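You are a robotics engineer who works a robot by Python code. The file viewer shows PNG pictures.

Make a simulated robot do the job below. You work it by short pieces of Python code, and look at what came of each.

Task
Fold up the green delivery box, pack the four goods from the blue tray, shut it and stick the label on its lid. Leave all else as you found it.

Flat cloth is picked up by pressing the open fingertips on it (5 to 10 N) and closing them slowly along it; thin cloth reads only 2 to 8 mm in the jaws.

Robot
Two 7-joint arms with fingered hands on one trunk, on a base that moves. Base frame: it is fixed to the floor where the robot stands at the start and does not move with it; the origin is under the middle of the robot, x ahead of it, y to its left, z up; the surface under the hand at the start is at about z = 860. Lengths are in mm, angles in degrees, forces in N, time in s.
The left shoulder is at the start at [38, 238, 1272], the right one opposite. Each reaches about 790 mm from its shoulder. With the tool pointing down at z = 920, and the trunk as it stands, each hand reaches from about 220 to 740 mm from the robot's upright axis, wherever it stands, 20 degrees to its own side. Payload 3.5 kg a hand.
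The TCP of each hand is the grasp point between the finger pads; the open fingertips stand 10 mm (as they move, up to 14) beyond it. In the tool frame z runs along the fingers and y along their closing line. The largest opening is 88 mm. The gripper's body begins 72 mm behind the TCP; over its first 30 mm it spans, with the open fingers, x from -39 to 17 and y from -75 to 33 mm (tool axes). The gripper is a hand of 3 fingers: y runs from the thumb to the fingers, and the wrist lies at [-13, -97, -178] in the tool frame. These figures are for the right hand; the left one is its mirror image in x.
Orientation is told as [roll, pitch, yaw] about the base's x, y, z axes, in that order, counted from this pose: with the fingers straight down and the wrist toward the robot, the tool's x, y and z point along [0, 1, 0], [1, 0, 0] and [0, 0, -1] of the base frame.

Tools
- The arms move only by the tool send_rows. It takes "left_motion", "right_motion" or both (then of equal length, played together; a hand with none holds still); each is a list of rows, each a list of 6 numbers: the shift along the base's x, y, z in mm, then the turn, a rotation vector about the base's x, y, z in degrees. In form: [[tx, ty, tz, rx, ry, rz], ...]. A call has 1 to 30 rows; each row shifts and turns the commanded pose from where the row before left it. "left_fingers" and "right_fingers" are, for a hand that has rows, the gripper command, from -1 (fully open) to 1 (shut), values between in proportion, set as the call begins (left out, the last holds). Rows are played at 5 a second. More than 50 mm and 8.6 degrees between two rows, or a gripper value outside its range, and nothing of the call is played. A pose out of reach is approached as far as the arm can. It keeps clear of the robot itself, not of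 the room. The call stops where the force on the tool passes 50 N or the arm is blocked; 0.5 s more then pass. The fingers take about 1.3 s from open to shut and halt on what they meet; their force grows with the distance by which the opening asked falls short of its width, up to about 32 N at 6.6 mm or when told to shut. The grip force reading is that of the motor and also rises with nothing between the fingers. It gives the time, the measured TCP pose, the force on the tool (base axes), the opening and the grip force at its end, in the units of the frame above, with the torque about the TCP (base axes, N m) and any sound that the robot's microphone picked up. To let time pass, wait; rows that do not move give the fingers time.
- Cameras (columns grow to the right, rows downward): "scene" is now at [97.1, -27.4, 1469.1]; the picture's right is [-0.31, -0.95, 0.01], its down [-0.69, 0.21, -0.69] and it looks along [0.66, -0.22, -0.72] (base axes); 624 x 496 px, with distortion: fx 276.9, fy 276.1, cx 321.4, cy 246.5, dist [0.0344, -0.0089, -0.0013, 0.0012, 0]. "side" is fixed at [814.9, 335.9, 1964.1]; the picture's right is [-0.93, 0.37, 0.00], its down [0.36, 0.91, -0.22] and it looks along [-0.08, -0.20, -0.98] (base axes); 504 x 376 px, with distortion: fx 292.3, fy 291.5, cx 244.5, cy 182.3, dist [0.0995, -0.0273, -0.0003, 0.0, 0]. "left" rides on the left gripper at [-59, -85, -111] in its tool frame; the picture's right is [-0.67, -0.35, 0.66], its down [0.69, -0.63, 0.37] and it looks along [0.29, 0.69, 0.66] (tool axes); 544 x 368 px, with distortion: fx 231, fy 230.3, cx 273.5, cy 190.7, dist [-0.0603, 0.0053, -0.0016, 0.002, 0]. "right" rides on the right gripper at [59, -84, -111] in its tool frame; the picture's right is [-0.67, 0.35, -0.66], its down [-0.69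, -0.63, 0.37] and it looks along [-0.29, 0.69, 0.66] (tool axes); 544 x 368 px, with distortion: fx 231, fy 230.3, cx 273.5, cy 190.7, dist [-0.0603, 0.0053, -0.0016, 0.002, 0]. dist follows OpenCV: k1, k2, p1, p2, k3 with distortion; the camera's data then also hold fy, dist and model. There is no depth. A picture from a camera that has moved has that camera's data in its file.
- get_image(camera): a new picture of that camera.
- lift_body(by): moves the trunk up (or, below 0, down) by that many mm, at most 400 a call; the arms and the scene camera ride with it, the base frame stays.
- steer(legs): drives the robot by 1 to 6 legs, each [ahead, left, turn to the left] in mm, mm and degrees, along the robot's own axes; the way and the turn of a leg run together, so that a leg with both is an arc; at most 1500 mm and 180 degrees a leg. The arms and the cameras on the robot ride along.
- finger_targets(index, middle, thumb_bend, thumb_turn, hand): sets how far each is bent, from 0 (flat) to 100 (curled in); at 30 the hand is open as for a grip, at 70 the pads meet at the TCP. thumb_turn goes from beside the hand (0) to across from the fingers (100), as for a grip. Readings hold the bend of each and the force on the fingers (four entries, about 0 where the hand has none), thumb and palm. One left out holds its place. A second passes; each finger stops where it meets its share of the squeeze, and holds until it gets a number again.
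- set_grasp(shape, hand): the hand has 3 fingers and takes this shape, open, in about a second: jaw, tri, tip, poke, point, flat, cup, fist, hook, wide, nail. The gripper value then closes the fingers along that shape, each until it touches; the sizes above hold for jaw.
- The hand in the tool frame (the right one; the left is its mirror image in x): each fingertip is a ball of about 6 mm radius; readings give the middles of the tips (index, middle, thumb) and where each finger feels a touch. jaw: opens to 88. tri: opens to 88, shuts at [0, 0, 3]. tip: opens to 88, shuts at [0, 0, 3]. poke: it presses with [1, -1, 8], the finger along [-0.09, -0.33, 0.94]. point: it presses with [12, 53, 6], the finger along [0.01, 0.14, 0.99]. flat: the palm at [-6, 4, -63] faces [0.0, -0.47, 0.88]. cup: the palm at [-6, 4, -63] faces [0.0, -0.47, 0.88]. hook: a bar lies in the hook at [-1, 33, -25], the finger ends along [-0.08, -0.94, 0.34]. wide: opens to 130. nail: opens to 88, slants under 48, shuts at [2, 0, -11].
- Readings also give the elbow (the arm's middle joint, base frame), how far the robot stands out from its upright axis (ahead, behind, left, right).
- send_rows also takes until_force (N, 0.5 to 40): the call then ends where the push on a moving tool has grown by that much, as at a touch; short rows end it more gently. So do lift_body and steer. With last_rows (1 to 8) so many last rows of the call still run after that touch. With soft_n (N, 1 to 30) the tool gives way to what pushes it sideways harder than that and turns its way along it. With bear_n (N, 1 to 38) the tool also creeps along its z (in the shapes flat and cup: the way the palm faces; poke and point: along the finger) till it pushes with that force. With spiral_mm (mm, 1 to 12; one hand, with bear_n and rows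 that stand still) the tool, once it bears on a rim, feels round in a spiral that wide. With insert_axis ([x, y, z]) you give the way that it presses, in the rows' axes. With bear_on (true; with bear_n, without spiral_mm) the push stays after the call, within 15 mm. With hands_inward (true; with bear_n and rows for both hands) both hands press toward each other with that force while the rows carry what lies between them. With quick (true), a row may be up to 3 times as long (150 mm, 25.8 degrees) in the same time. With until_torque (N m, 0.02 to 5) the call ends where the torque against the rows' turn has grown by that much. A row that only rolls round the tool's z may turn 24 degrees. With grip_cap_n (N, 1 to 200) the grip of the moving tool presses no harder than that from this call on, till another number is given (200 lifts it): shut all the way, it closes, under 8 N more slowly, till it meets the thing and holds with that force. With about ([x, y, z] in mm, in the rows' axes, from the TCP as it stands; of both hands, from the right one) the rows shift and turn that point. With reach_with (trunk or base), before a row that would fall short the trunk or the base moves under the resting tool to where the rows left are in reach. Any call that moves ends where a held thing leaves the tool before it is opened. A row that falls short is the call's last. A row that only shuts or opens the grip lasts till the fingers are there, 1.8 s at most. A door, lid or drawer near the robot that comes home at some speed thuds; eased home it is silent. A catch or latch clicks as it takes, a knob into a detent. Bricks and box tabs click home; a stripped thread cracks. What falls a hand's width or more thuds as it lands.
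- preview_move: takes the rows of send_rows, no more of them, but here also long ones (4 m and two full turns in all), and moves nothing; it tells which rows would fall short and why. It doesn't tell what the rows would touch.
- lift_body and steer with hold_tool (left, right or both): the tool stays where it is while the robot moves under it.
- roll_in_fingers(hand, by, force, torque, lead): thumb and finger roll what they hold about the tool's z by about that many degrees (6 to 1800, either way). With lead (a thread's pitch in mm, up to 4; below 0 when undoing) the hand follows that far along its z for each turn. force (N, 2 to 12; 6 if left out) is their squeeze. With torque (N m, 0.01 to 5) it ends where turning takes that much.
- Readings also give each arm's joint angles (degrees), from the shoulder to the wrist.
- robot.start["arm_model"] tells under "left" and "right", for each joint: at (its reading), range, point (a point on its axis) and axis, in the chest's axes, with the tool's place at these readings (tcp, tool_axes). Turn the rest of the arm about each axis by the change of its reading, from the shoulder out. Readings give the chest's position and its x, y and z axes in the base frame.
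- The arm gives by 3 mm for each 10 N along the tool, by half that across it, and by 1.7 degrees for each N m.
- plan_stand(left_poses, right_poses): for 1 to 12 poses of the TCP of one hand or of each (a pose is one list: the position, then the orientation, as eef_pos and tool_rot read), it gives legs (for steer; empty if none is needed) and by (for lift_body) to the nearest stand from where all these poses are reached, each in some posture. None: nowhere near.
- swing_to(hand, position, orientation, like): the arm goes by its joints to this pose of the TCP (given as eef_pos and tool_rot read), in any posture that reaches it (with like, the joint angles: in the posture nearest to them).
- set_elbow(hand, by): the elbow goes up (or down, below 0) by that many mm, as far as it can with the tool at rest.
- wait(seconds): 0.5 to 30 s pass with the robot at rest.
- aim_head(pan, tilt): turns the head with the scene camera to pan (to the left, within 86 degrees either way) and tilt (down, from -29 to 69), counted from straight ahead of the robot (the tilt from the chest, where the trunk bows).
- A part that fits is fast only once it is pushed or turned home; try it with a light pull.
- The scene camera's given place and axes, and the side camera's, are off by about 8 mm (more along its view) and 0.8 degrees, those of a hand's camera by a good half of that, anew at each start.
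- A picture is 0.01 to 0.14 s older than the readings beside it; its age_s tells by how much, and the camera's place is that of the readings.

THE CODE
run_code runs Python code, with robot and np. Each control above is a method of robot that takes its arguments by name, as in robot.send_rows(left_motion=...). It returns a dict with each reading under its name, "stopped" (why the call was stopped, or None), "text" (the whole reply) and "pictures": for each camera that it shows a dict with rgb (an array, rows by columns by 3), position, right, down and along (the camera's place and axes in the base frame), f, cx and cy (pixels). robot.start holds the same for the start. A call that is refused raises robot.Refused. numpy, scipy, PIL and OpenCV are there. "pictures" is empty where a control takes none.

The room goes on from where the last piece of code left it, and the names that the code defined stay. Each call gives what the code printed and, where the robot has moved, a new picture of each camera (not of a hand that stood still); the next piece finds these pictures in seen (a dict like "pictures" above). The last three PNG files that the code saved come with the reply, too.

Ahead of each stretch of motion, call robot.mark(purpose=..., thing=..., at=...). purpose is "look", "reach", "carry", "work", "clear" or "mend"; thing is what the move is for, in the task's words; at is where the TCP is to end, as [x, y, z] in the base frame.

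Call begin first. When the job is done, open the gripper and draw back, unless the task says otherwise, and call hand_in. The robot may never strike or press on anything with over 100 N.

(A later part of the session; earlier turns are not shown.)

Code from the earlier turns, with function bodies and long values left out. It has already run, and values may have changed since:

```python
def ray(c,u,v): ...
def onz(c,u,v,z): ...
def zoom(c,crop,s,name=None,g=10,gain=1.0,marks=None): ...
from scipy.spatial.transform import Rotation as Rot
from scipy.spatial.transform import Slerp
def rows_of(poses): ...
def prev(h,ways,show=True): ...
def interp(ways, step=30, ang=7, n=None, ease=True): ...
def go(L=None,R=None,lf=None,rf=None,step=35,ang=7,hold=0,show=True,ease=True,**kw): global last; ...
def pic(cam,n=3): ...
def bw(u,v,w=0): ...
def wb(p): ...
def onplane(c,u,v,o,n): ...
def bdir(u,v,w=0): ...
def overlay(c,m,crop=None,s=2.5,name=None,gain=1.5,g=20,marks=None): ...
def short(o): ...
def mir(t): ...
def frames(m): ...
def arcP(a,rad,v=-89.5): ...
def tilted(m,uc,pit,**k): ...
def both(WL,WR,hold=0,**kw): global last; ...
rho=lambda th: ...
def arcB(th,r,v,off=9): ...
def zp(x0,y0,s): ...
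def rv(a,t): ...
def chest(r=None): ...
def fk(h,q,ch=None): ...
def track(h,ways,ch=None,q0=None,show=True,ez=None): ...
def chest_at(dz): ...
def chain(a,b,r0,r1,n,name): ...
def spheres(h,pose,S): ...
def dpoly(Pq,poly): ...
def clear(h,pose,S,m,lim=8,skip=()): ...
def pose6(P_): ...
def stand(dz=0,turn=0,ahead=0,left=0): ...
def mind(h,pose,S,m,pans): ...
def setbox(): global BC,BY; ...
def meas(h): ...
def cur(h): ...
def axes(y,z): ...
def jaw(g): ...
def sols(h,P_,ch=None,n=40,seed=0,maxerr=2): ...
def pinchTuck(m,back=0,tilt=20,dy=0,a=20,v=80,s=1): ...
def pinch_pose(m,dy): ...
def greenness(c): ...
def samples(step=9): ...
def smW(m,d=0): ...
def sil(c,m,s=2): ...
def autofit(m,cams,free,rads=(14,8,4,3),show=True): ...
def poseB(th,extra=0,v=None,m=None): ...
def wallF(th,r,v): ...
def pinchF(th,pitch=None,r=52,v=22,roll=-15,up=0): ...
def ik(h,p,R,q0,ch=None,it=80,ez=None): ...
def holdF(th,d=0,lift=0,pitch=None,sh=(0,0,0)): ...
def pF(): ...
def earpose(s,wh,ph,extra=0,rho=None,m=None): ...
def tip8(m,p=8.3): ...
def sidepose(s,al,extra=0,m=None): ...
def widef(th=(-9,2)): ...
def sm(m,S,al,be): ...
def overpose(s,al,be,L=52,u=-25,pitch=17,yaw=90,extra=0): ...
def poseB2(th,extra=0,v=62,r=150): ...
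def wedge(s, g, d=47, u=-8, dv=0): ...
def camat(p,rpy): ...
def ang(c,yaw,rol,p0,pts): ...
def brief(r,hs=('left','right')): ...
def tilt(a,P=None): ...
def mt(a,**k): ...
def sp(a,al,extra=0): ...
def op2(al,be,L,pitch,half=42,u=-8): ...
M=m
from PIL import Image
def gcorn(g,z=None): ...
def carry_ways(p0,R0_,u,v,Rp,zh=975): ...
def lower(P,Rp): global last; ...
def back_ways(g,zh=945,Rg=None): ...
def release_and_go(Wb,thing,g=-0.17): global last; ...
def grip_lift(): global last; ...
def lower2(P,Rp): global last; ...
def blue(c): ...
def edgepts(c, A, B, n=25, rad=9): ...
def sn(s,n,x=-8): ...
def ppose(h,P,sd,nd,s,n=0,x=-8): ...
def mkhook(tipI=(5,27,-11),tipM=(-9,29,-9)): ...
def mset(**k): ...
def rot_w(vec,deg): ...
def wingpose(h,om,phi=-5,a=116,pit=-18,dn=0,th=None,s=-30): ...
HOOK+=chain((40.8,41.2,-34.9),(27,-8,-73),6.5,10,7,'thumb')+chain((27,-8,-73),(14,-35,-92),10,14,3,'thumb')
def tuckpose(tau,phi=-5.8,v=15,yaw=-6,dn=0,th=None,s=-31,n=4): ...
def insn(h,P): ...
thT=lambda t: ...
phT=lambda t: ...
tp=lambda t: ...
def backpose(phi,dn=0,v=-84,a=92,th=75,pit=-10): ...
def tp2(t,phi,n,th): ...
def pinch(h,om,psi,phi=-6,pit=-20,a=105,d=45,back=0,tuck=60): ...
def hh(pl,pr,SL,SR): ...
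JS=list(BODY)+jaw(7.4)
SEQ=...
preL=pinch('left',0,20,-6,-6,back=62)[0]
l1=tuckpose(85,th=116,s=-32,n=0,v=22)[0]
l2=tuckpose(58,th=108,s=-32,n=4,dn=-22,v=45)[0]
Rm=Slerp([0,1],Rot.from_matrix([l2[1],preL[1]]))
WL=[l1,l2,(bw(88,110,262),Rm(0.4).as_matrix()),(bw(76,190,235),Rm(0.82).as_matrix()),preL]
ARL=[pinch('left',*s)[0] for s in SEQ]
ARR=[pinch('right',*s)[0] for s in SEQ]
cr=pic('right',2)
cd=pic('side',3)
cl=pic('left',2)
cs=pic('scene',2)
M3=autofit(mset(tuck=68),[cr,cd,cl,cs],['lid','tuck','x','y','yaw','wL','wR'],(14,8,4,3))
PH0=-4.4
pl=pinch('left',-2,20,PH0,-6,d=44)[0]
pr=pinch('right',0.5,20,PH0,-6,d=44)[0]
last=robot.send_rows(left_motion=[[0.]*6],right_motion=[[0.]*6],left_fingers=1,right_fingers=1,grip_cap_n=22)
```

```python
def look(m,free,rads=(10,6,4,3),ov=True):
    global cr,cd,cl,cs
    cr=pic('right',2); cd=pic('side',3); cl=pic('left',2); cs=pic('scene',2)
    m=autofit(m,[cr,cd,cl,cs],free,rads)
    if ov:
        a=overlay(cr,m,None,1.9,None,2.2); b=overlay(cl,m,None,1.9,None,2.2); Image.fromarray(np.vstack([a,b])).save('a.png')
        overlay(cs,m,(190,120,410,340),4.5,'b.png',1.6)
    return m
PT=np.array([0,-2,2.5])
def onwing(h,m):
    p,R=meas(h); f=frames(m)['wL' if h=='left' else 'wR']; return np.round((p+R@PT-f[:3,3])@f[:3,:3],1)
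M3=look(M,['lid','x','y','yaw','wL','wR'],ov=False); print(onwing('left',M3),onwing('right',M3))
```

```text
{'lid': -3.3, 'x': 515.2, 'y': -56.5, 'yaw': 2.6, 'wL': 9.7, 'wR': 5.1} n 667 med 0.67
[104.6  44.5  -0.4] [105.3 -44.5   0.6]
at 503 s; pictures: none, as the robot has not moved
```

```python
M.update(x=515,y=-56.5,yaw=2.6,lid=-3.3); setbox(); U,V=bdir(1,0,0),bdir(0,1,0)
def pinch2(h,om,psi,phi,pit,a=105,d=44.5,back=0):
    (p,R),m=pinch(h,om,psi,phi,pit,a,d,back=-3); return (p-R@(PT+[0,0,back]),R),m
S1=[(12,28,-5.5,-7),(17,37,-6,-8),(23,45,-6.5,-9),(30,53,-7,-11),(38,60,-7.5,-13),(46,66,-8,-15),(55,71,-8,-16)]
PL=[cur('left')]+[pinch2('left',*s)[0] for s in S1]; PR=[cur('right')]+[pinch2('right',*s)[0] for s in S1]
print(np.round(rows_of(PL),1)); print(np.round(rows_of(PR),1)[:2])
def dens(P,k=2): return interp(P,1000,1000,(len(P)-1)*k,ease=False) if False else [x for a,b in zip(P[:-1],P[1:]) for x in interp([a,b],n=k,ease=False)[:-1]]+[P[-1]]
robot.mark(purpose='work',thing='side wings of the box lid',at=pinch2('left',94,76,-8,-22)[0][0].tolist())
last=robot.send_rows(left_motion=rows_of(dens(PL))+[[0.]*6]*2,right_motion=rows_of(dens(PR))+[[0.]*6]*2,until_force=25); brief(last)
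M3=look(mset(wL=55,wR=55,lid=-6),['lid','x','y','yaw','wL','wR']); print(onwing('left',M3),onwing('right',M3))
```

```text
[[-2.3 -1.1  0.9  1.   1.1  7.6]
 [-3.3 -1.1  0.4  1.1  1.1  8.9]
 [-3.8 -1.8  0.6  1.1  1.1  7.9]
 [-4.2 -2.7  0.7  1.3  2.1  7.9]
 [-4.4 -3.8  0.9  1.4  2.1  6.8]
 [-3.7 -4.5  0.9  1.4  2.1  5.8]
 [-4.4 -5.7  0.7  1.3  1.1  4.8]]
[[-5.   1.3  0.2 -0.8  0.8 -8.4]
 [-3.4  0.8  0.4 -1.2  0.9 -8.9]]
t 506.4 stopped: None
left pos [569.3, 85.1, 1046.5] rot [-74.8, 5.0, 74.4] F [0.8, 1.9, -1.6] T [-0.04, -0.07, -0.01] w 0.0 gf 21.8 jaw
   bend [70.0, 71.0, 69.0, 100.0] ff [16.2, 5.3, 0.1, 0.0, 19.4, 0.0] tips [[-5.3, 1.9, 3.2], [8.4, 5.4, 3.0], [0.2, -7.1, 2.7]] 
   tipsW [[574.2, 86.1, 1050.6], [571.2, 89.3, 1037.2], [569.8, 77.5, 1046.2]] elbow [194.3, 189.5, 915.7] q [19.5, -2.9, -24.1, 120.0, -24.6, -96.8, 154.3]
right pos [579.5, -194.4, 1047.9] rot [75.1, 4.8, -69.0] F [-0.7, -3.3, 0.8] T [-0.05, -0.09, 0.09] w 0.1 gf 22.1 jaw
   bend [71.0, 70.0, 69.0, 100.0] ff [13.1, 9.9, 0.0, 0.1, 21.3, 0.0] tips [[4.9, 3.6, 3.0], [-11.9, 4.6, 3.2], [0.1, -4.6, 1.2]] 
   tipsW [[584.8, -196.6, 1051.5], [580.8, -197.7, 1035.2], [579.0, -189.7, 1048.1]] elbow [304.4, -428.8, 1189.1] q [78.8, 52.4, -89.5, 119.8, 145.6, 110.3, -21.9]
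  > left_mean force: [0.48, 2.1, -0.01]
  > left_touch: [[-4.6, 0.3, 2.5], [7.9, 1.3, 2.2], [-0.9, -3.6, 3.1]]
  > right_mean force: [-0.21, -3.05, 1.15]
  > right_touch: [[4.2, 0.7, 1.5], [-11.4, 2.7, 1.9], [-0.1, -2.2, 2.8]]
{'lid': -5.4, 'x': 514.2, 'y': -52.9, 'yaw': 1.5, 'wL': 62.8, 'wR': 48.0} n 419 med 0.75
[104.1  41.7  -3.2] [105.8 -43.5   0.9]
at 506 s; pictures: scene, right, left, side, a.png, b.png
```

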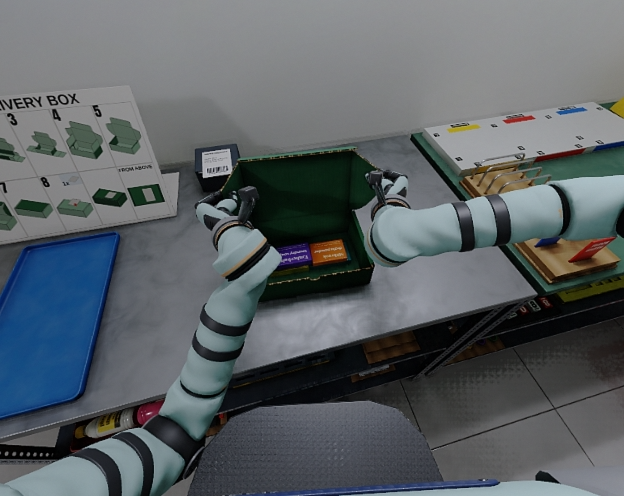

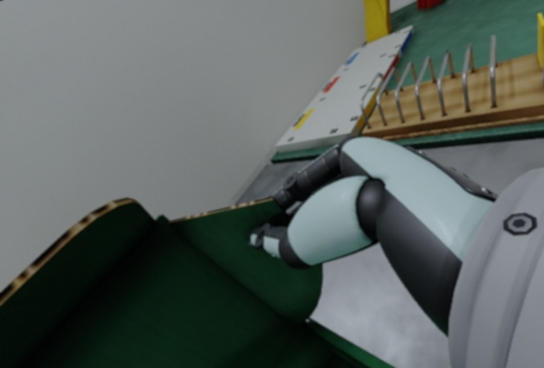

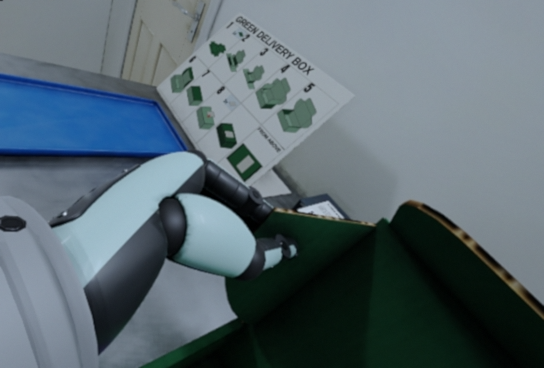

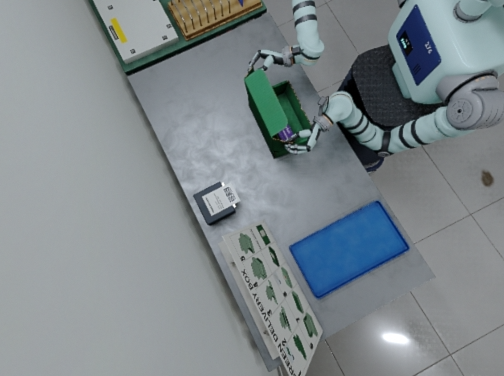

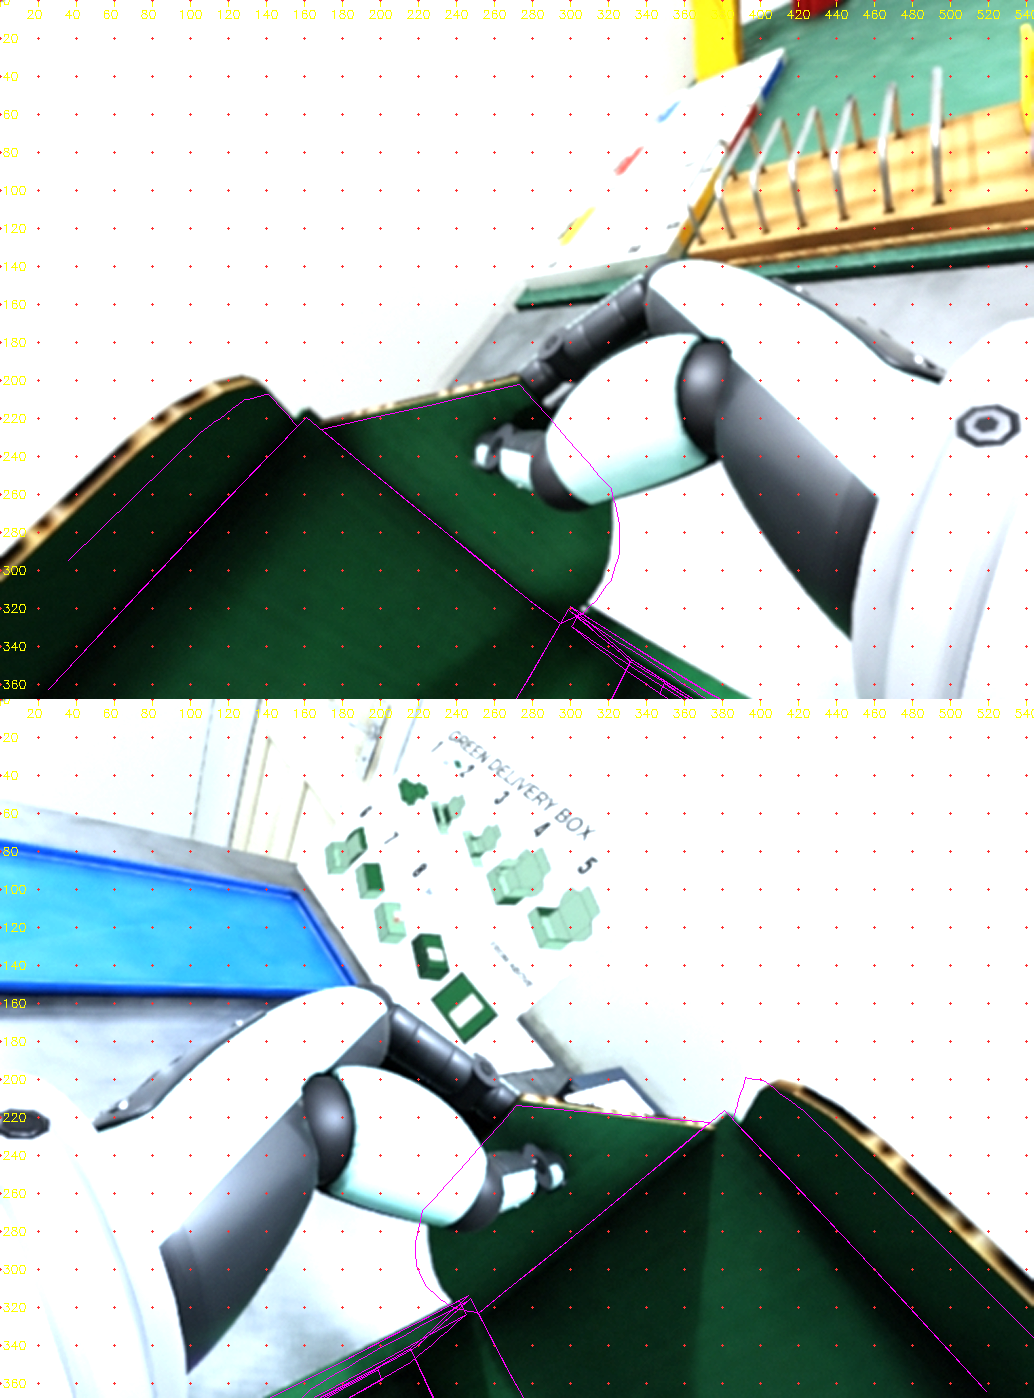

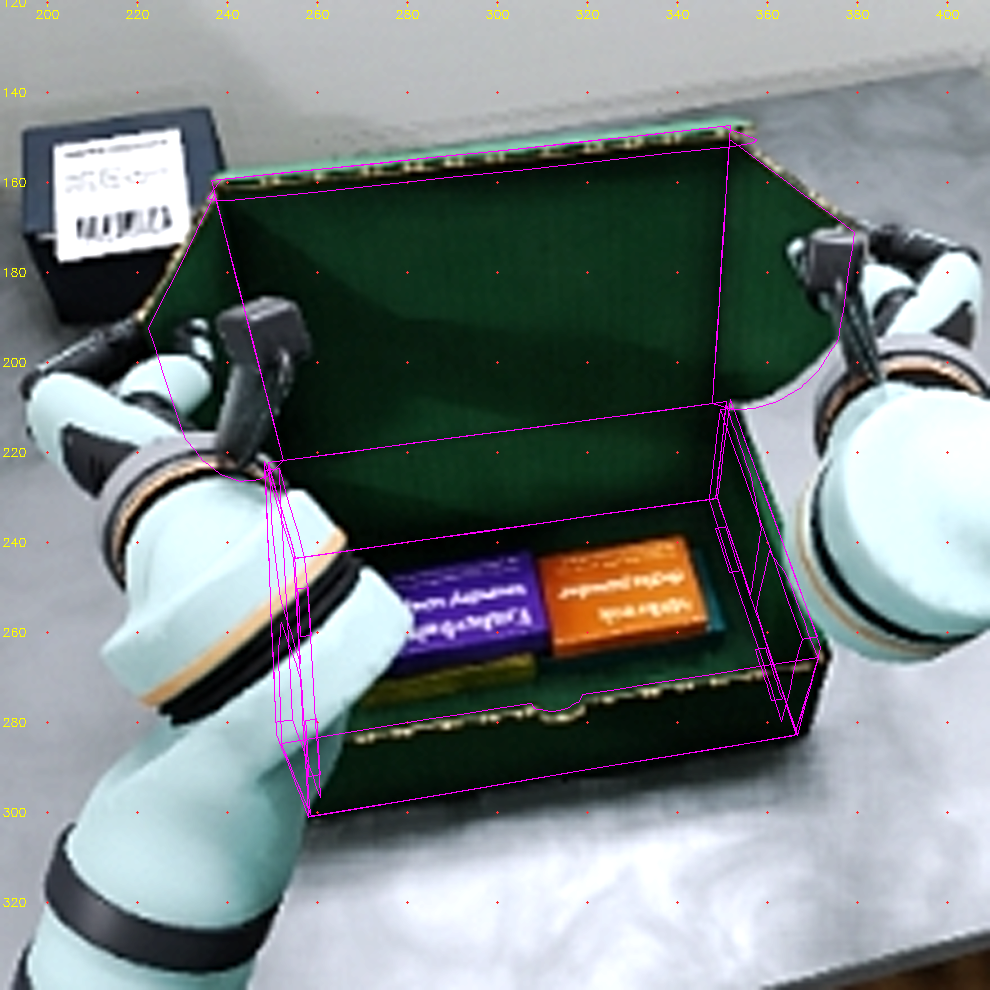

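```python
M.update(x=514.5,y=-55,yaw=2.1); setbox(); U,V=bdir(1,0,0),bdir(0,1,0)
S2=[(63,72,-8,-17),(71,72,-8,-18),(79,72,-8,-19),(87,72,-8,-20),(96,72,-8,-21)]
PL=[cur('left')]+[pinch2('left',*s,d=43.5)[0] for s in S2]; PR=[cur('right')]+[pinch2('right',*s,d=43.5)[0] for s in S2]
print(np.round(rows_of(PL),1)); print(np.round(rows_of(PR),1)[:2])
print(short(robot.preview_move(left_motion=rows_of(PL),right_motion=rows_of(PR))))
last=robot.send_rows(left_motion=rows_of(PL)+[[0.]*6]*2,right_motion=rows_of(PR)+[[0.]*6]*2,grip_cap_n=16); brief(last)
M3=look(mset(wL=94,wR=94,lid=-6),['lid','x','y','yaw','wL','wR','tuck']); print(onwing('left',M3),onwing('right',M3))
```

```text
[[-2.7 -3.4  1.4  0.   0.9  0.3]
 [-2.1 -5.7  0.4 -0.   1.   0. ]
 [-1.3 -5.9  0.2 -0.   1.  -0. ]
 [-0.5 -6.   0.1 -0.   1.  -0. ]
 [ 0.4 -6.8  0.  -0.   1.   0. ]]
[[-3.6  6.5  0.4 -0.2  1.2 -1.4]
 [-2.5  5.5  0.4 -0.   1.  -0. ]]
every row is in reach
t 507.9 stopped: None
left pos [564.0, 61.0, 1049.3] rot [-70.4, 6.3, 75.6] F [-0.1, 6.9, -0.7] T [0.05, -0.07, 0.31] w 0.0 gf 15.8 jaw
   bend [68.0, 70.0, 69.0, 100.0] ff [19.8, 4.3, 0.0, 0.1, 16.6, 0.0] tips [[-4.7, 4.0, 4.1], [8.8, 5.1, 2.7], [-1.5, -7.0, 2.0]] 
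   tipsW [[570.3, 63.8, 1051.9], [564.6, 65.0, 1039.6], [564.6, 53.7, 1050.8]] elbow [220.6, 176.3, 925.3] q [24.8, -3.3, -27.8, 118.0, -17.5, -110.6, 160.5]
right pos [571.6, -166.3, 1049.7] rot [70.0, 6.3, -71.4] F [1.4, -7.9, -1.1] T [-0.08, -0.04, -0.3] w 0.3 gf 16.1 jaw
   bend [71.0, 71.0, 68.0, 100.0] ff [17.8, 7.9, 0.0, 0.0, 18.0, 0.0] tips [[7.2, 2.6, 1.8], [-10.7, 3.7, 2.0], [1.9, -7.9, 2.2]] 
   tipsW [[576.6, -168.1, 1055.5], [570.7, -169.2, 1038.6], [571.7, -158.1, 1051.6]] elbow [325.5, -403.7, 1201.5] q [83.4, 47.3, -89.8, 119.9, 151.1, 118.5, -26.6]
  > left_mean force: [-0.5, 7.84, -1.1]
  > left_touch: [[-5.3, 1.7, 5.7], [9.4, 1.1, 4.0], [-0.7, -2.9, 1.1]]
  > right_mean force: [0.34, -7.74, -0.62]
  > right_touch: [[7.2, -0.1, 3.9], [-12.9, 1.1, 6.8], [2.5, -4.3, 0.0]]
{'lid': -6.0, 'x': 510.0, 'y': -52.5, 'yaw': 3.1, 'wL': 98.5, 'wR': 91.6, 'tuck': 65.6} n 506 med 0.94
[106.5  36.1  -1. ] [106.2 -40.5  -3.5]
at 508 s; pictures: scene, right, left, side, a.png, b.png
```

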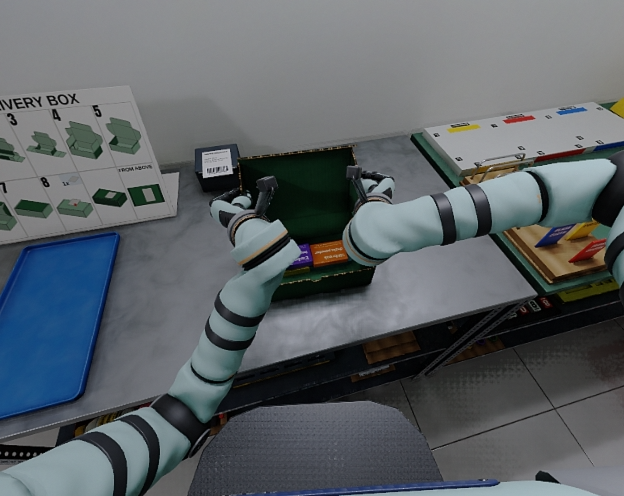

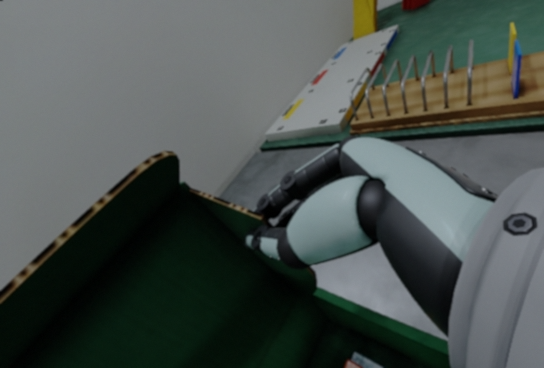

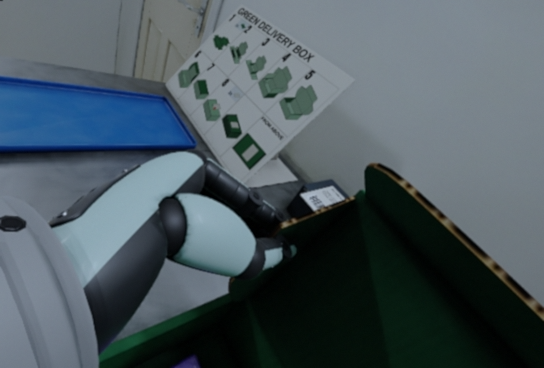

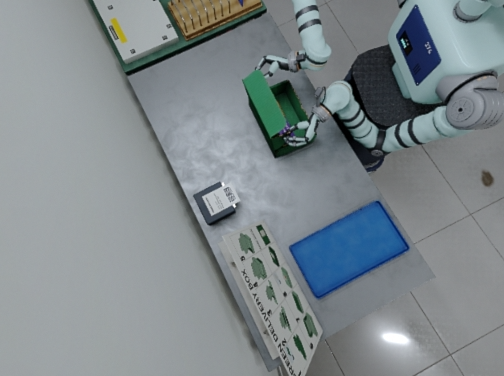

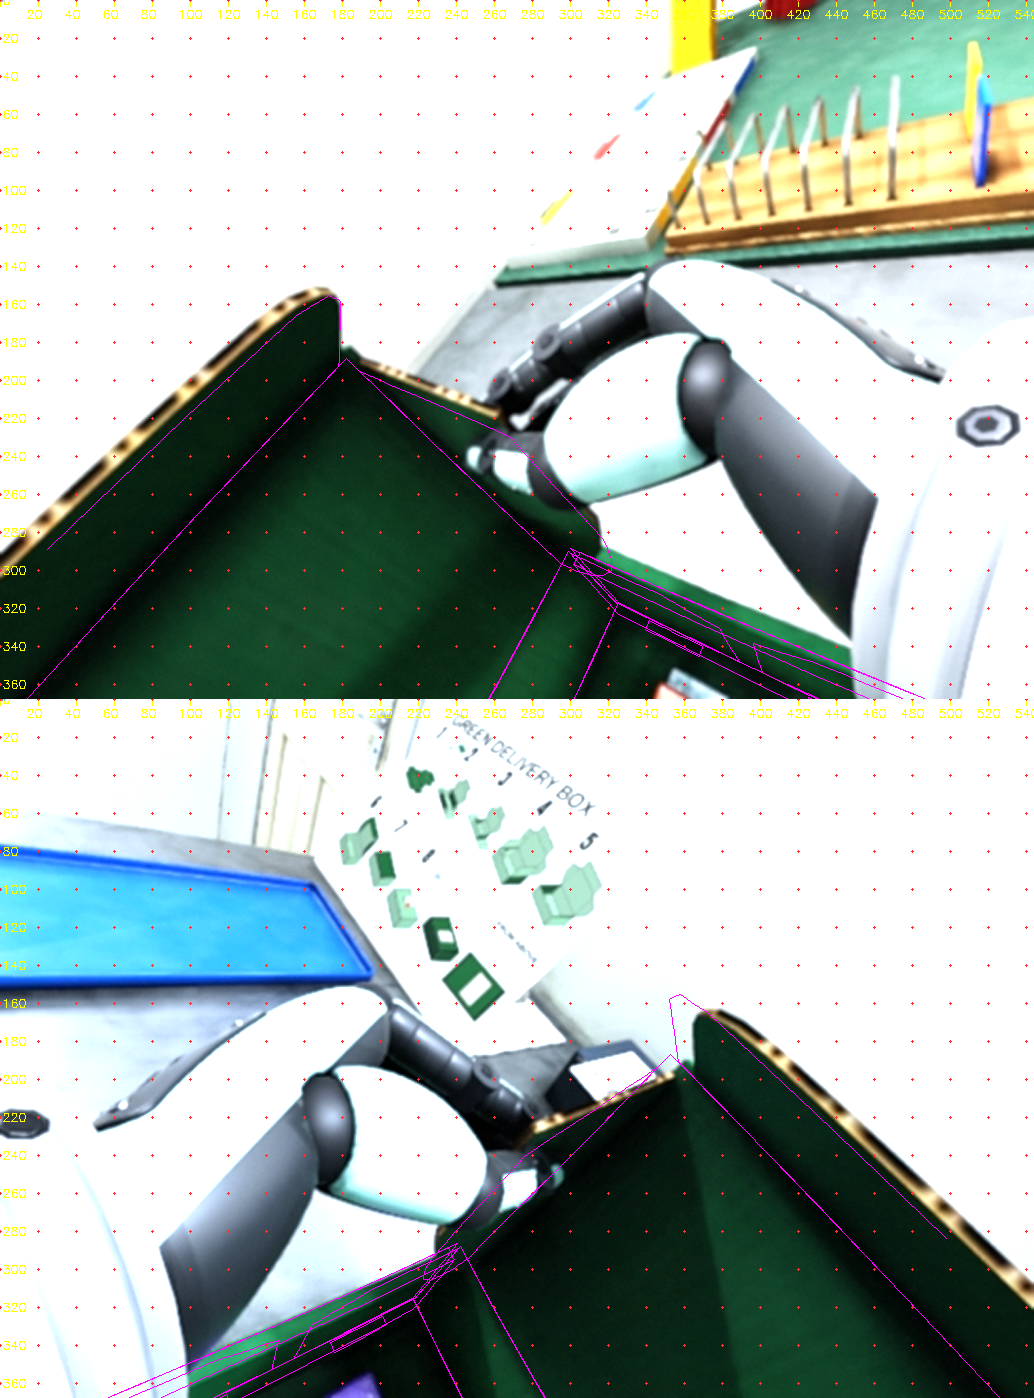

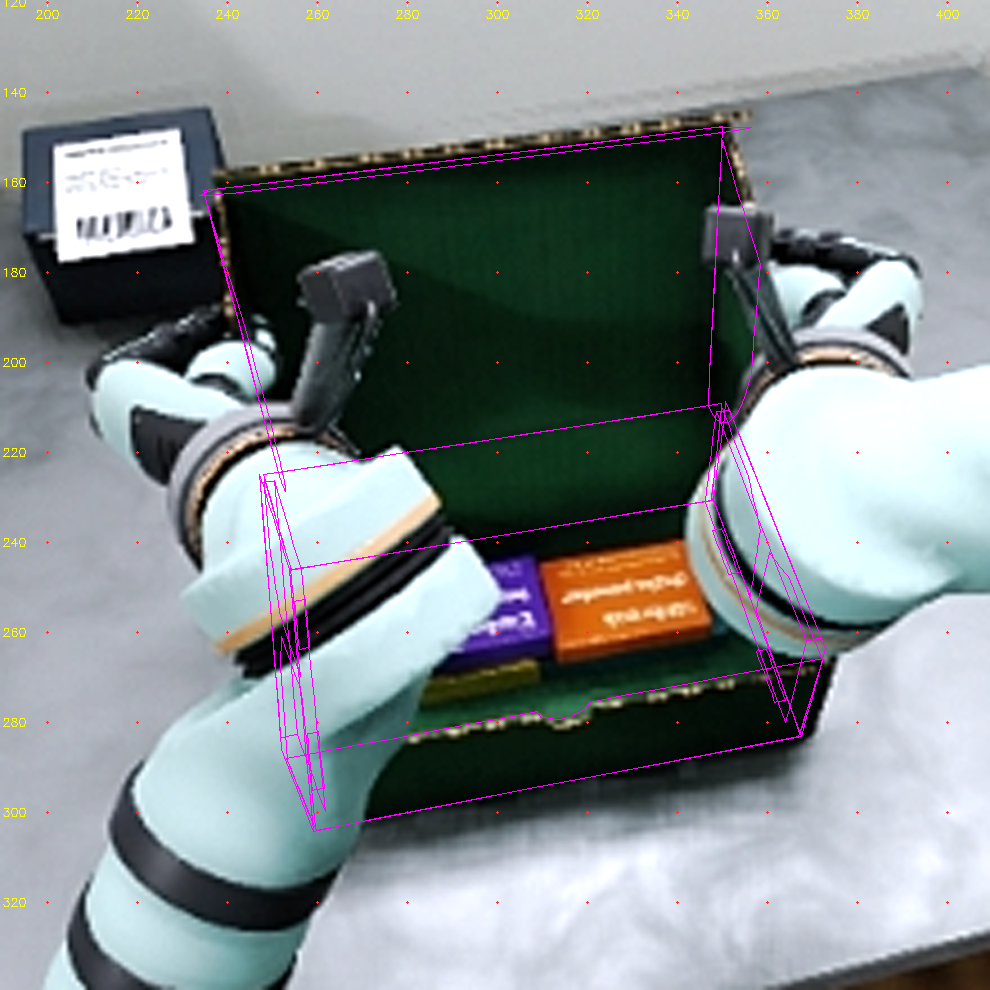

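```python
cr=pic('right',4); cl=pic('left',4); cs=pic('scene',3)
zoom(cr,(160,140,460,368),3.6,'a.png',20,2.6); zoom(cl,(90,140,390,368),3.6,'b.png',20,2.6); zoom(cs,(225,135,385,310),6,'c.png',10,2.0)
```

```text
at 508 s; pictures: a.png, b.png, c.png
```

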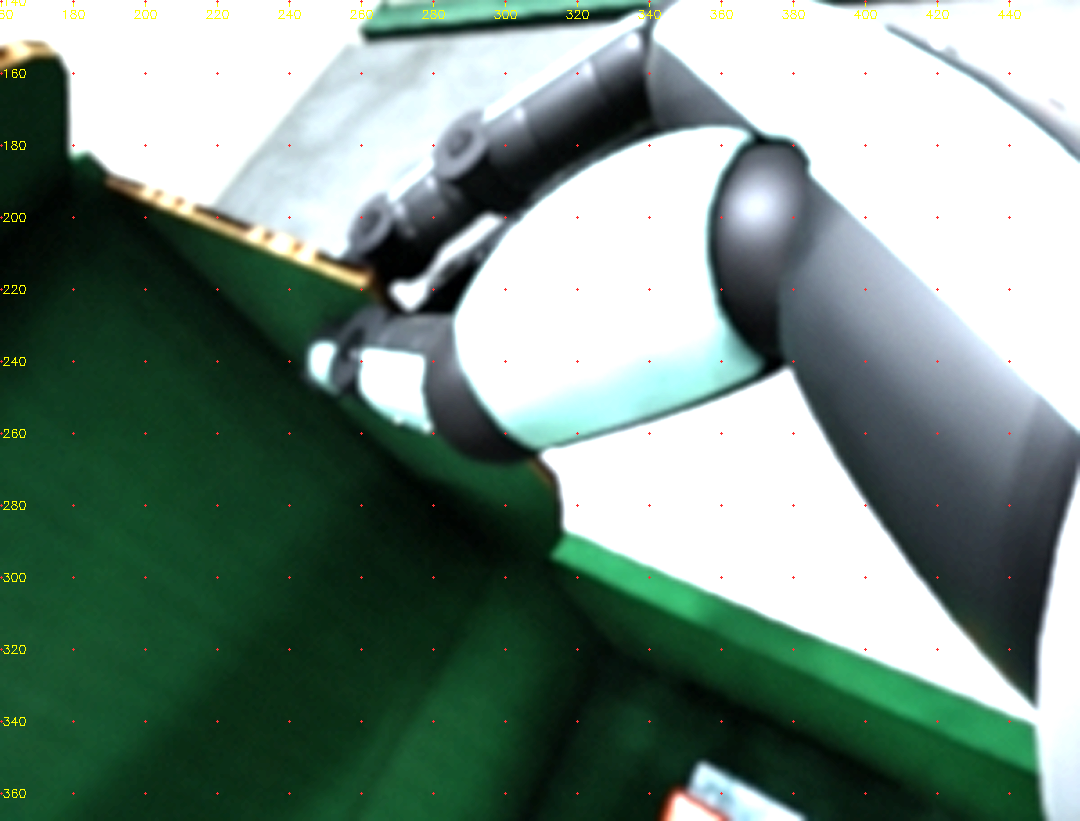

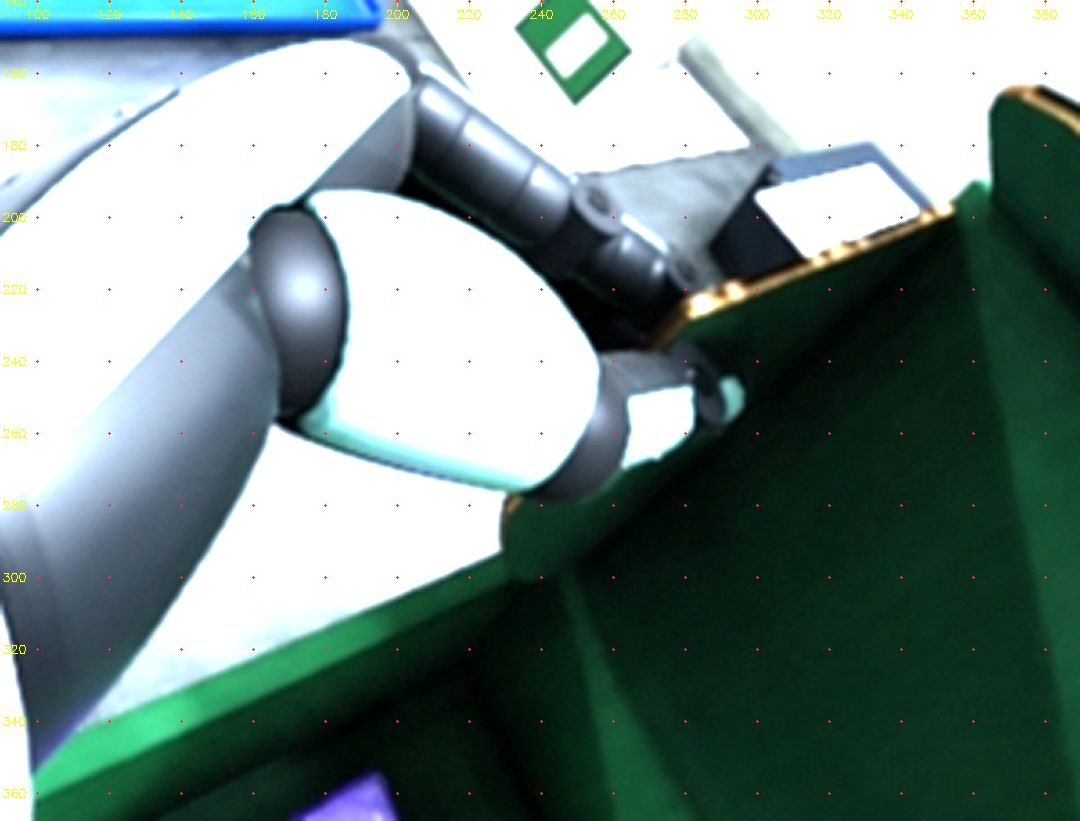

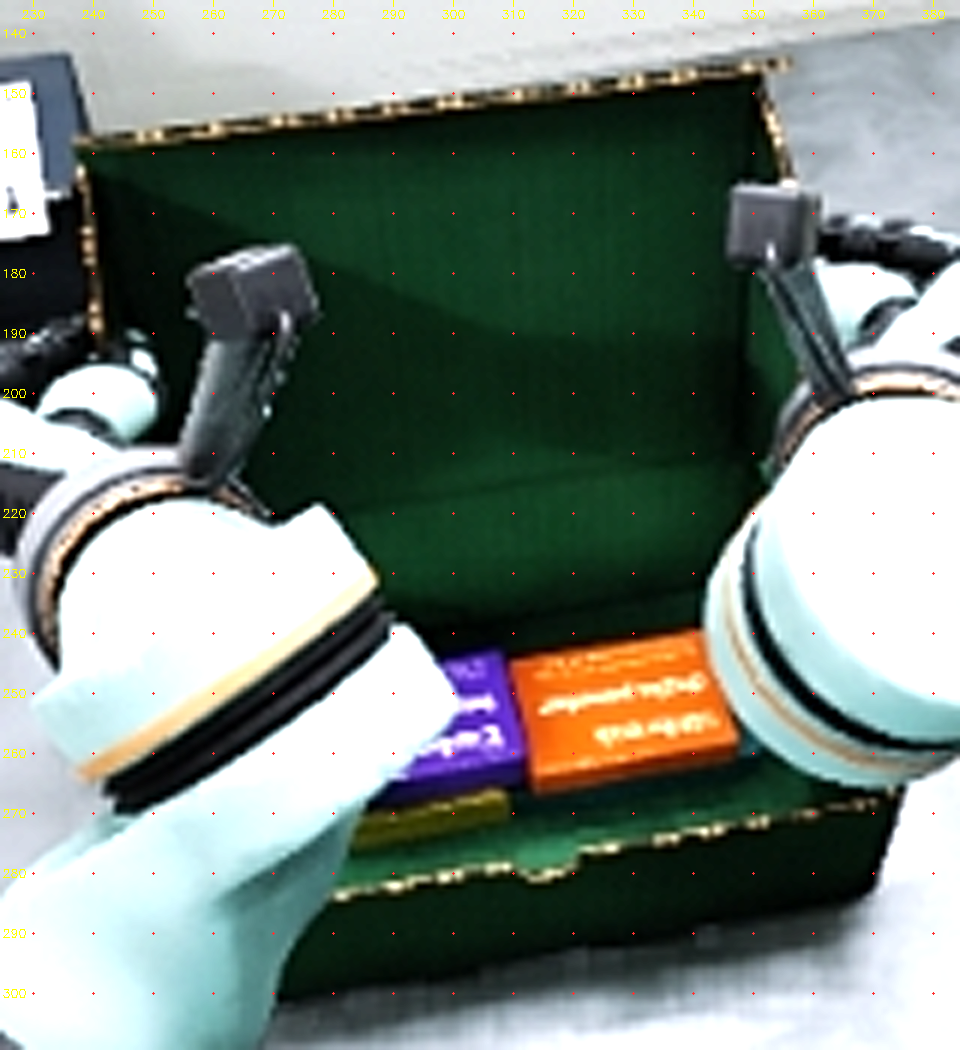

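```python
def ray_on_plane(c,uv,c2,a,b):
    r1,r2=ray(c2,*a),ray(c2,*b); r1=r1[1] if isinstance(r1,tuple) else r1; r2=r2[1] if isinstance(r2,tuple) else r2
    return onplane(c,*uv,np.array(c2['position']),np.cross(r1,r2))
for nm,c,pts,a,b in (('L',cl,((354,198.5),(280.5,224)),(238,162),(240.5,193)),('R',cr,((189,190),(263,217)),(351,148),(356.8,167))):
    P=[wb(ray_on_plane(c,uv,cs,a,b)) for uv in pts]; d=P[1]-P[0]
    print(nm,np.round(P,1),'len',np.linalg.norm(d).round(1),'dir',np.degrees(np.arctan2(d[1],-d[0])).round(1))
print('walls inner top R',[np.round(wb(onz(cr,u,v,940)),1) for u,v in((313,294),(447,354))])
print('walls inner top L',[np.round(wb(onz(cl,u,v,940)),1) for u,v in((230,301),(100,363))])
for h in('left','right'): p,R=meas(h); print(h,np.round(wb(p+R@PT),1))
```

```text
L [[104.7 112.2 220.9]
 [ 33.9 111.7 213.4]] len 71.3 dir -0.4
R [[ 114.8 -113.8  219.6]
 [  16.3 -101.3  230.5]] len 99.9 dir 7.2
walls inner top R [array([  63.2, -117.2,   80.5]), array([ -43.8, -117.6,   80.5])]
walls inner top L [array([ 57.2, 116.3,  80.5]), array([-47.2, 114.5,  80.5])]
left [ 55.4 111.4 189.2]
right [  54.6 -110.7  189.6]
at 508 s; pictures: none, as the robot has not moved
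```

```python
robot.mark(purpose='work',thing='box lid',at=pinch2('left',96,72,44,-8)[0][0].tolist())
def arc(h,S,s0):
    # steps of the ideal arc, laid on the present commanded pose
    return rows_of([pinch2(h,*s0,d=43.5)[0]]+[pinch2(h,*s,d=43.5)[0] for s in S])
S3=[(97,72,-5,-20.5),(98,72,-1,-19.5),(98,72,4,-18),(98,72,9,-16.5),(98,72,14,-15),(97.5,72,19,-13.5),(97,72,24,-12)]
rl=arc('left',S3,S2[-1]); rr=arc('right',S3,S2[-1]); print(np.round(rl,1))
print(short(robot.preview_move(left_motion=rl,right_motion=rr)))
last=robot.send_rows(left_motion=rl+[[0.]*6]*2,right_motion=rr+[[0.]*6]*2,until_force=12); brief(last)
M3=look(mset(wL=92,wR=92,lid=26,tuck=67),['lid','x','y','yaw','tuck']); print(onwing('left',M3),onwing('right',M3))
```

```text
[[-5.6 -1.  -1.6  0.  -0.5 -0. ]
 [-7.4 -1.  -2.7  0.  -1.  -0. ]
 [-9.1 -0.3 -4.   0.1 -1.5  0. ]
 [-8.7 -0.3 -4.8  0.1 -1.5 -0. ]
 [-8.2 -0.3 -5.6  0.1 -1.5 -0. ]
 [-7.8  0.1 -6.3  0.1 -1.5 -0. ]
 [-7.2  0.1 -6.9  0.1 -1.5  0. ]]
every row is in reach
t 511.0 stopped: None
left pos [507.7, 56.8, 1019.6] rot [-79.0, 3.6, 74.5] F [0.3, 6.3, 3.8] T [0.06, -0.13, 0.18] w 0.0 gf 15.6 jaw
   bend [67.0, 70.0, 69.0, 100.0] ff [17.5, 3.4, 0.1, 0.0, 14.8, 0.0] tips [[-6.1, 4.6, 4.9], [8.4, 6.2, 3.3], [-0.5, -6.1, 2.4]] 
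   tipsW [[514.8, 59.9, 1024.4], [510.8, 61.8, 1010.4], [508.4, 50.3, 1020.0]] elbow [170.1, 220.2, 905.4] q [14.0, 3.2, -40.7, 121.6, -31.1, -105.2, 172.4]
right pos [516.3, -166.8, 1019.2] rot [78.9, 3.6, -70.3] F [-2.8, -6.5, 4.6] T [0.0, -0.13, -0.24] w 0.6 gf 16.8 jaw
   bend [70.0, 71.0, 69.0, 100.0] ff [18.1, 4.6, 0.0, 0.1, 16.7, 0.1] tips [[6.4, 4.4, 3.2], [-9.8, 5.5, 2.7], [1.6, -7.2, 1.7]] 
   tipsW [[522.0, -169.8, 1024.6], [518.7, -171.1, 1008.7], [515.8, -159.4, 1020.9]] elbow [328.4, -385.6, 1187.1] q [83.6, 43.5, -105.0, 125.9, 125.7, 137.7, -23.5]
  > left_mean force: [1.13, 5.73, 4.83]
  > left_touch: [[-5.4, 2.1, 5.6], [8.9, 2.6, 5.4], [-0.2, -1.4, 0.9]]
  > right_mean force: [-2.84, -6.2, 4.1]
  > right_touch: [[6.0, 1.2, 4.0], [-9.7, 0.6, 4.9], [0.9, -3.3, 0.2]]
{'lid': 21.0, 'x': 509.0, 'y': -54.0, 'yaw': 2.0, 'tuck': 65.1} n 408 med 0.55
[102.   47.5   2.2] [101.3 -46.7   0.1]
at 511 s; pictures: scene, right, left, side, a.png, b.png
```

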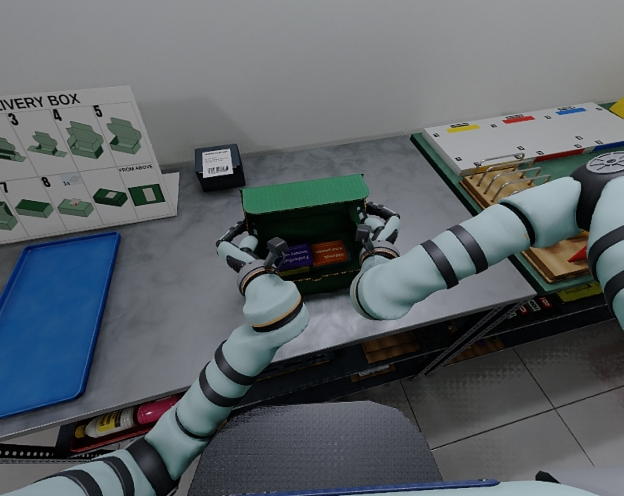

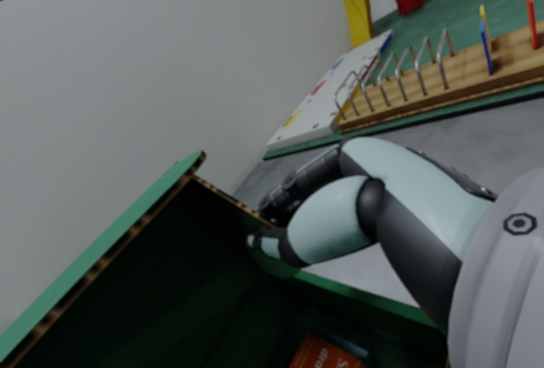

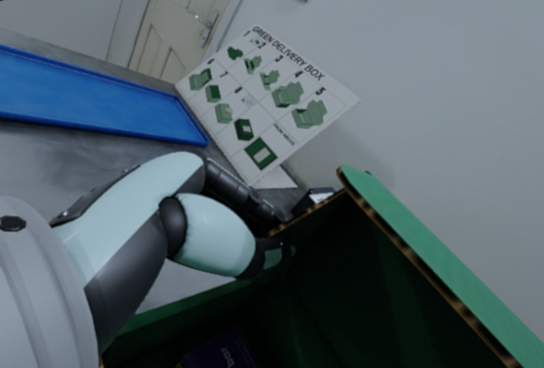

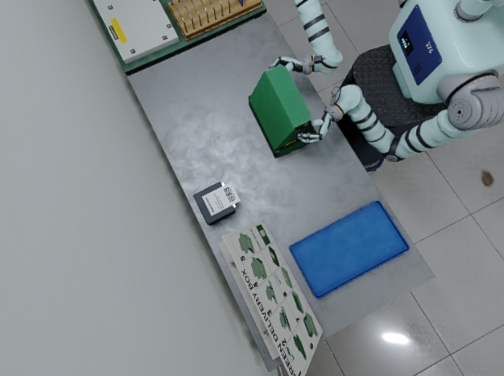

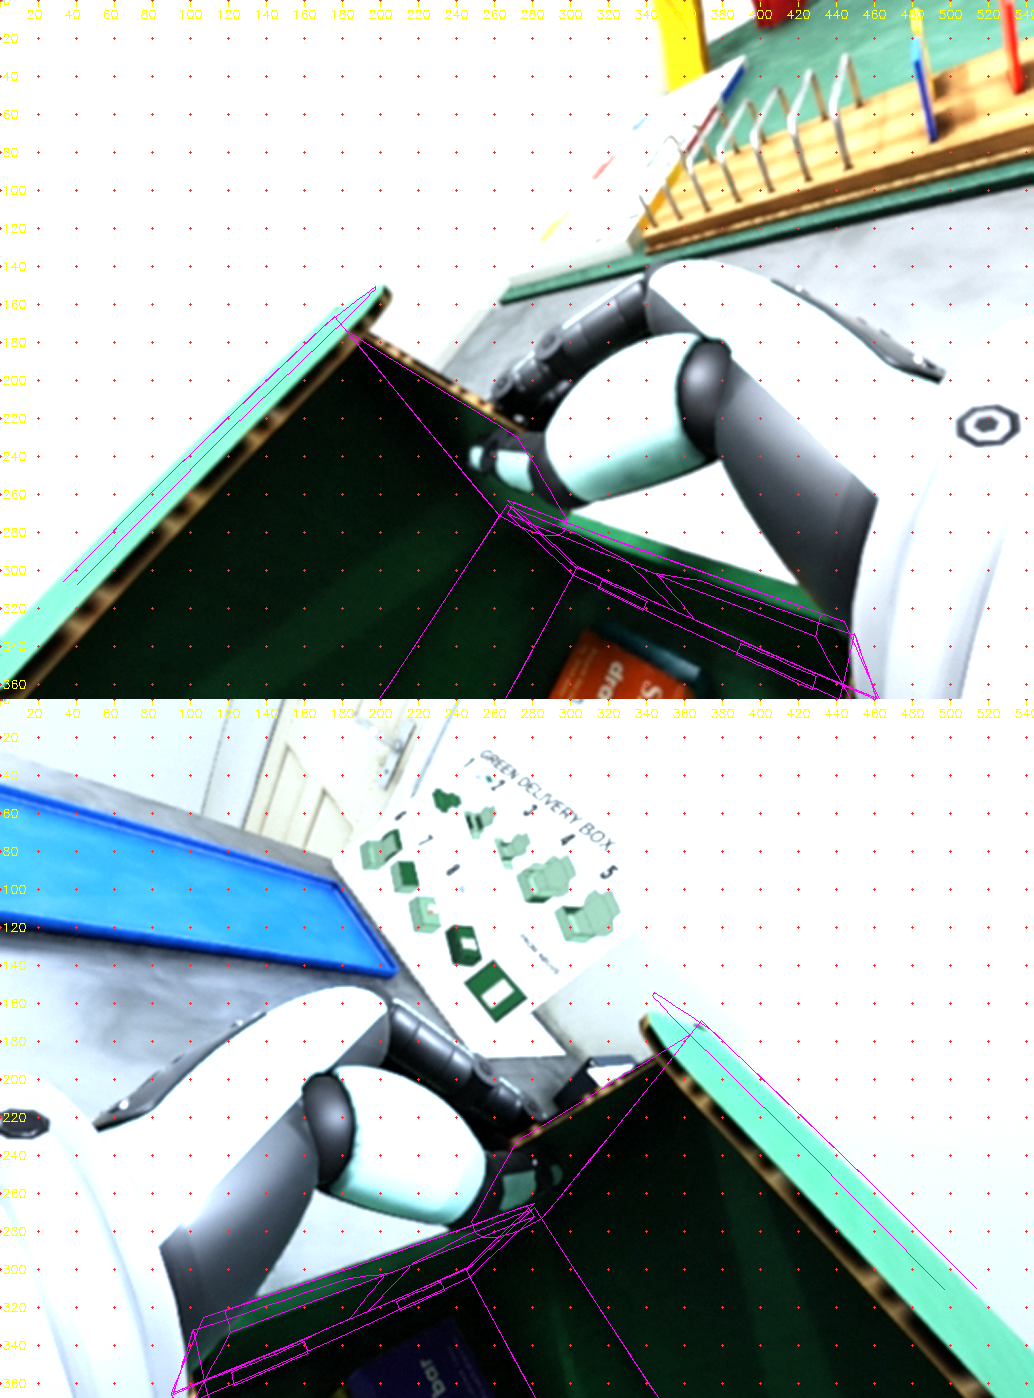

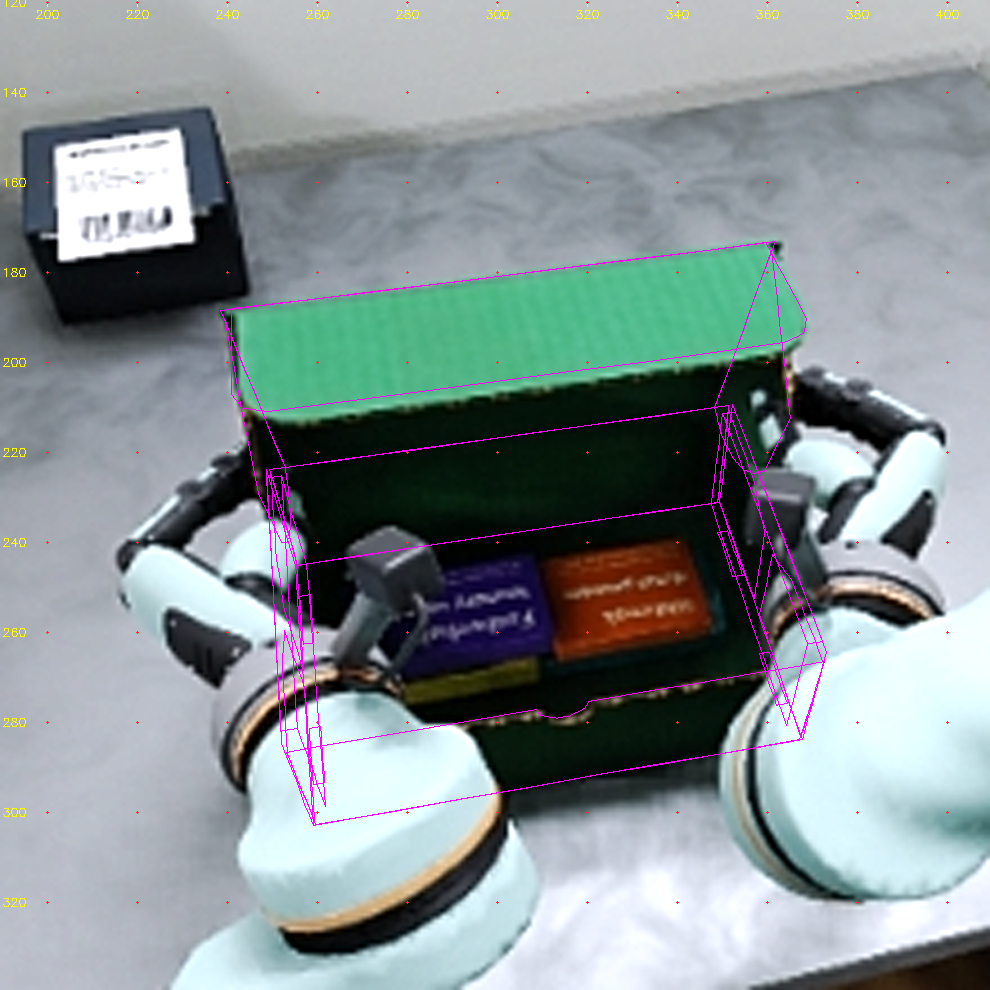

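```python
M.update(x=511,y=-54.5,yaw=2.0,tuck=67); setbox(); U,V=bdir(1,0,0),bdir(0,1,0)
S4=[(97,72,29,-11.5),(96.5,72,34,-11),(96,72,39,-11),(95.5,72,44,-11),(95,72,49,-11),(95,72,52,-11)]
for h in('left','right'):
    rows=arc(h,S4,S3[-1]); p,R=meas(h)
    for r_,s in zip(rows,S4):
        p=p+r_[:3]; R=Rot.from_rotvec(r_[3:],degrees=True).as_matrix()@R
        print(h,s[2]-3,np.round(wb(p)),clear(h,(p,R),JS,mset(lid=s[2]-1,wL=91,wR=91),20,skip=('wL','wR')))
rl=arc('left',S4,S3[-1]); rr=arc('right',S4,S3[-1])
print(robot.preview_move(left_motion=rl,right_motion=rr)['text'])
```

```text
left 26 [ -6. 111. 153.] {}
left 31 [-12. 112. 145.] {}
left 36 [-17. 112. 136.] {}
left 41 [-21. 112. 127.] {}
left 46 [-25. 113. 118.] {'thumb-tuck': 17, 'middle-oL': 18, 'middle-sL': 17, 'middle-iL': 19}
left 49 [-27. 113. 112.] {'palm-tuck': 19, 'thumb-tuck': 13, 'palm-oL': 20, 'middle-oL': 13, 'middle-sL': 11, 'middle-iL': 14}
right 26 [  -5. -112.  152.] {}
right 31 [ -11. -113.  144.] {}
right 36 [ -16. -113.  136.] {}
right 41 [ -21. -114.  127.] {}
right 46 [ -24. -114.  117.] {'thumb-tuck': 17, 'middle-oR': 18, 'middle-sR': 16, 'middle-iR': 19}
right 49 [ -26. -114.  112.] {'palm-tuck': 19, 'thumb-tuck': 14, 'middle-oR': 12, 'middle-sR': 11, 'middle-iR': 14}
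every row is in reach
left fingertips at the last pose, as now bent (base frame): [[488.0, 61.0, 973.0], [485.0, 62.0, 959.0], [482.0, 51.0, 969.0]]
right fingertips at the last pose, as now bent (base frame): [[495.0, -170.0, 975.0], [493.0, -171.0, 960.0], [490.0, -160.0, 971.0]]
at 511 s; pictures: scene, side
```

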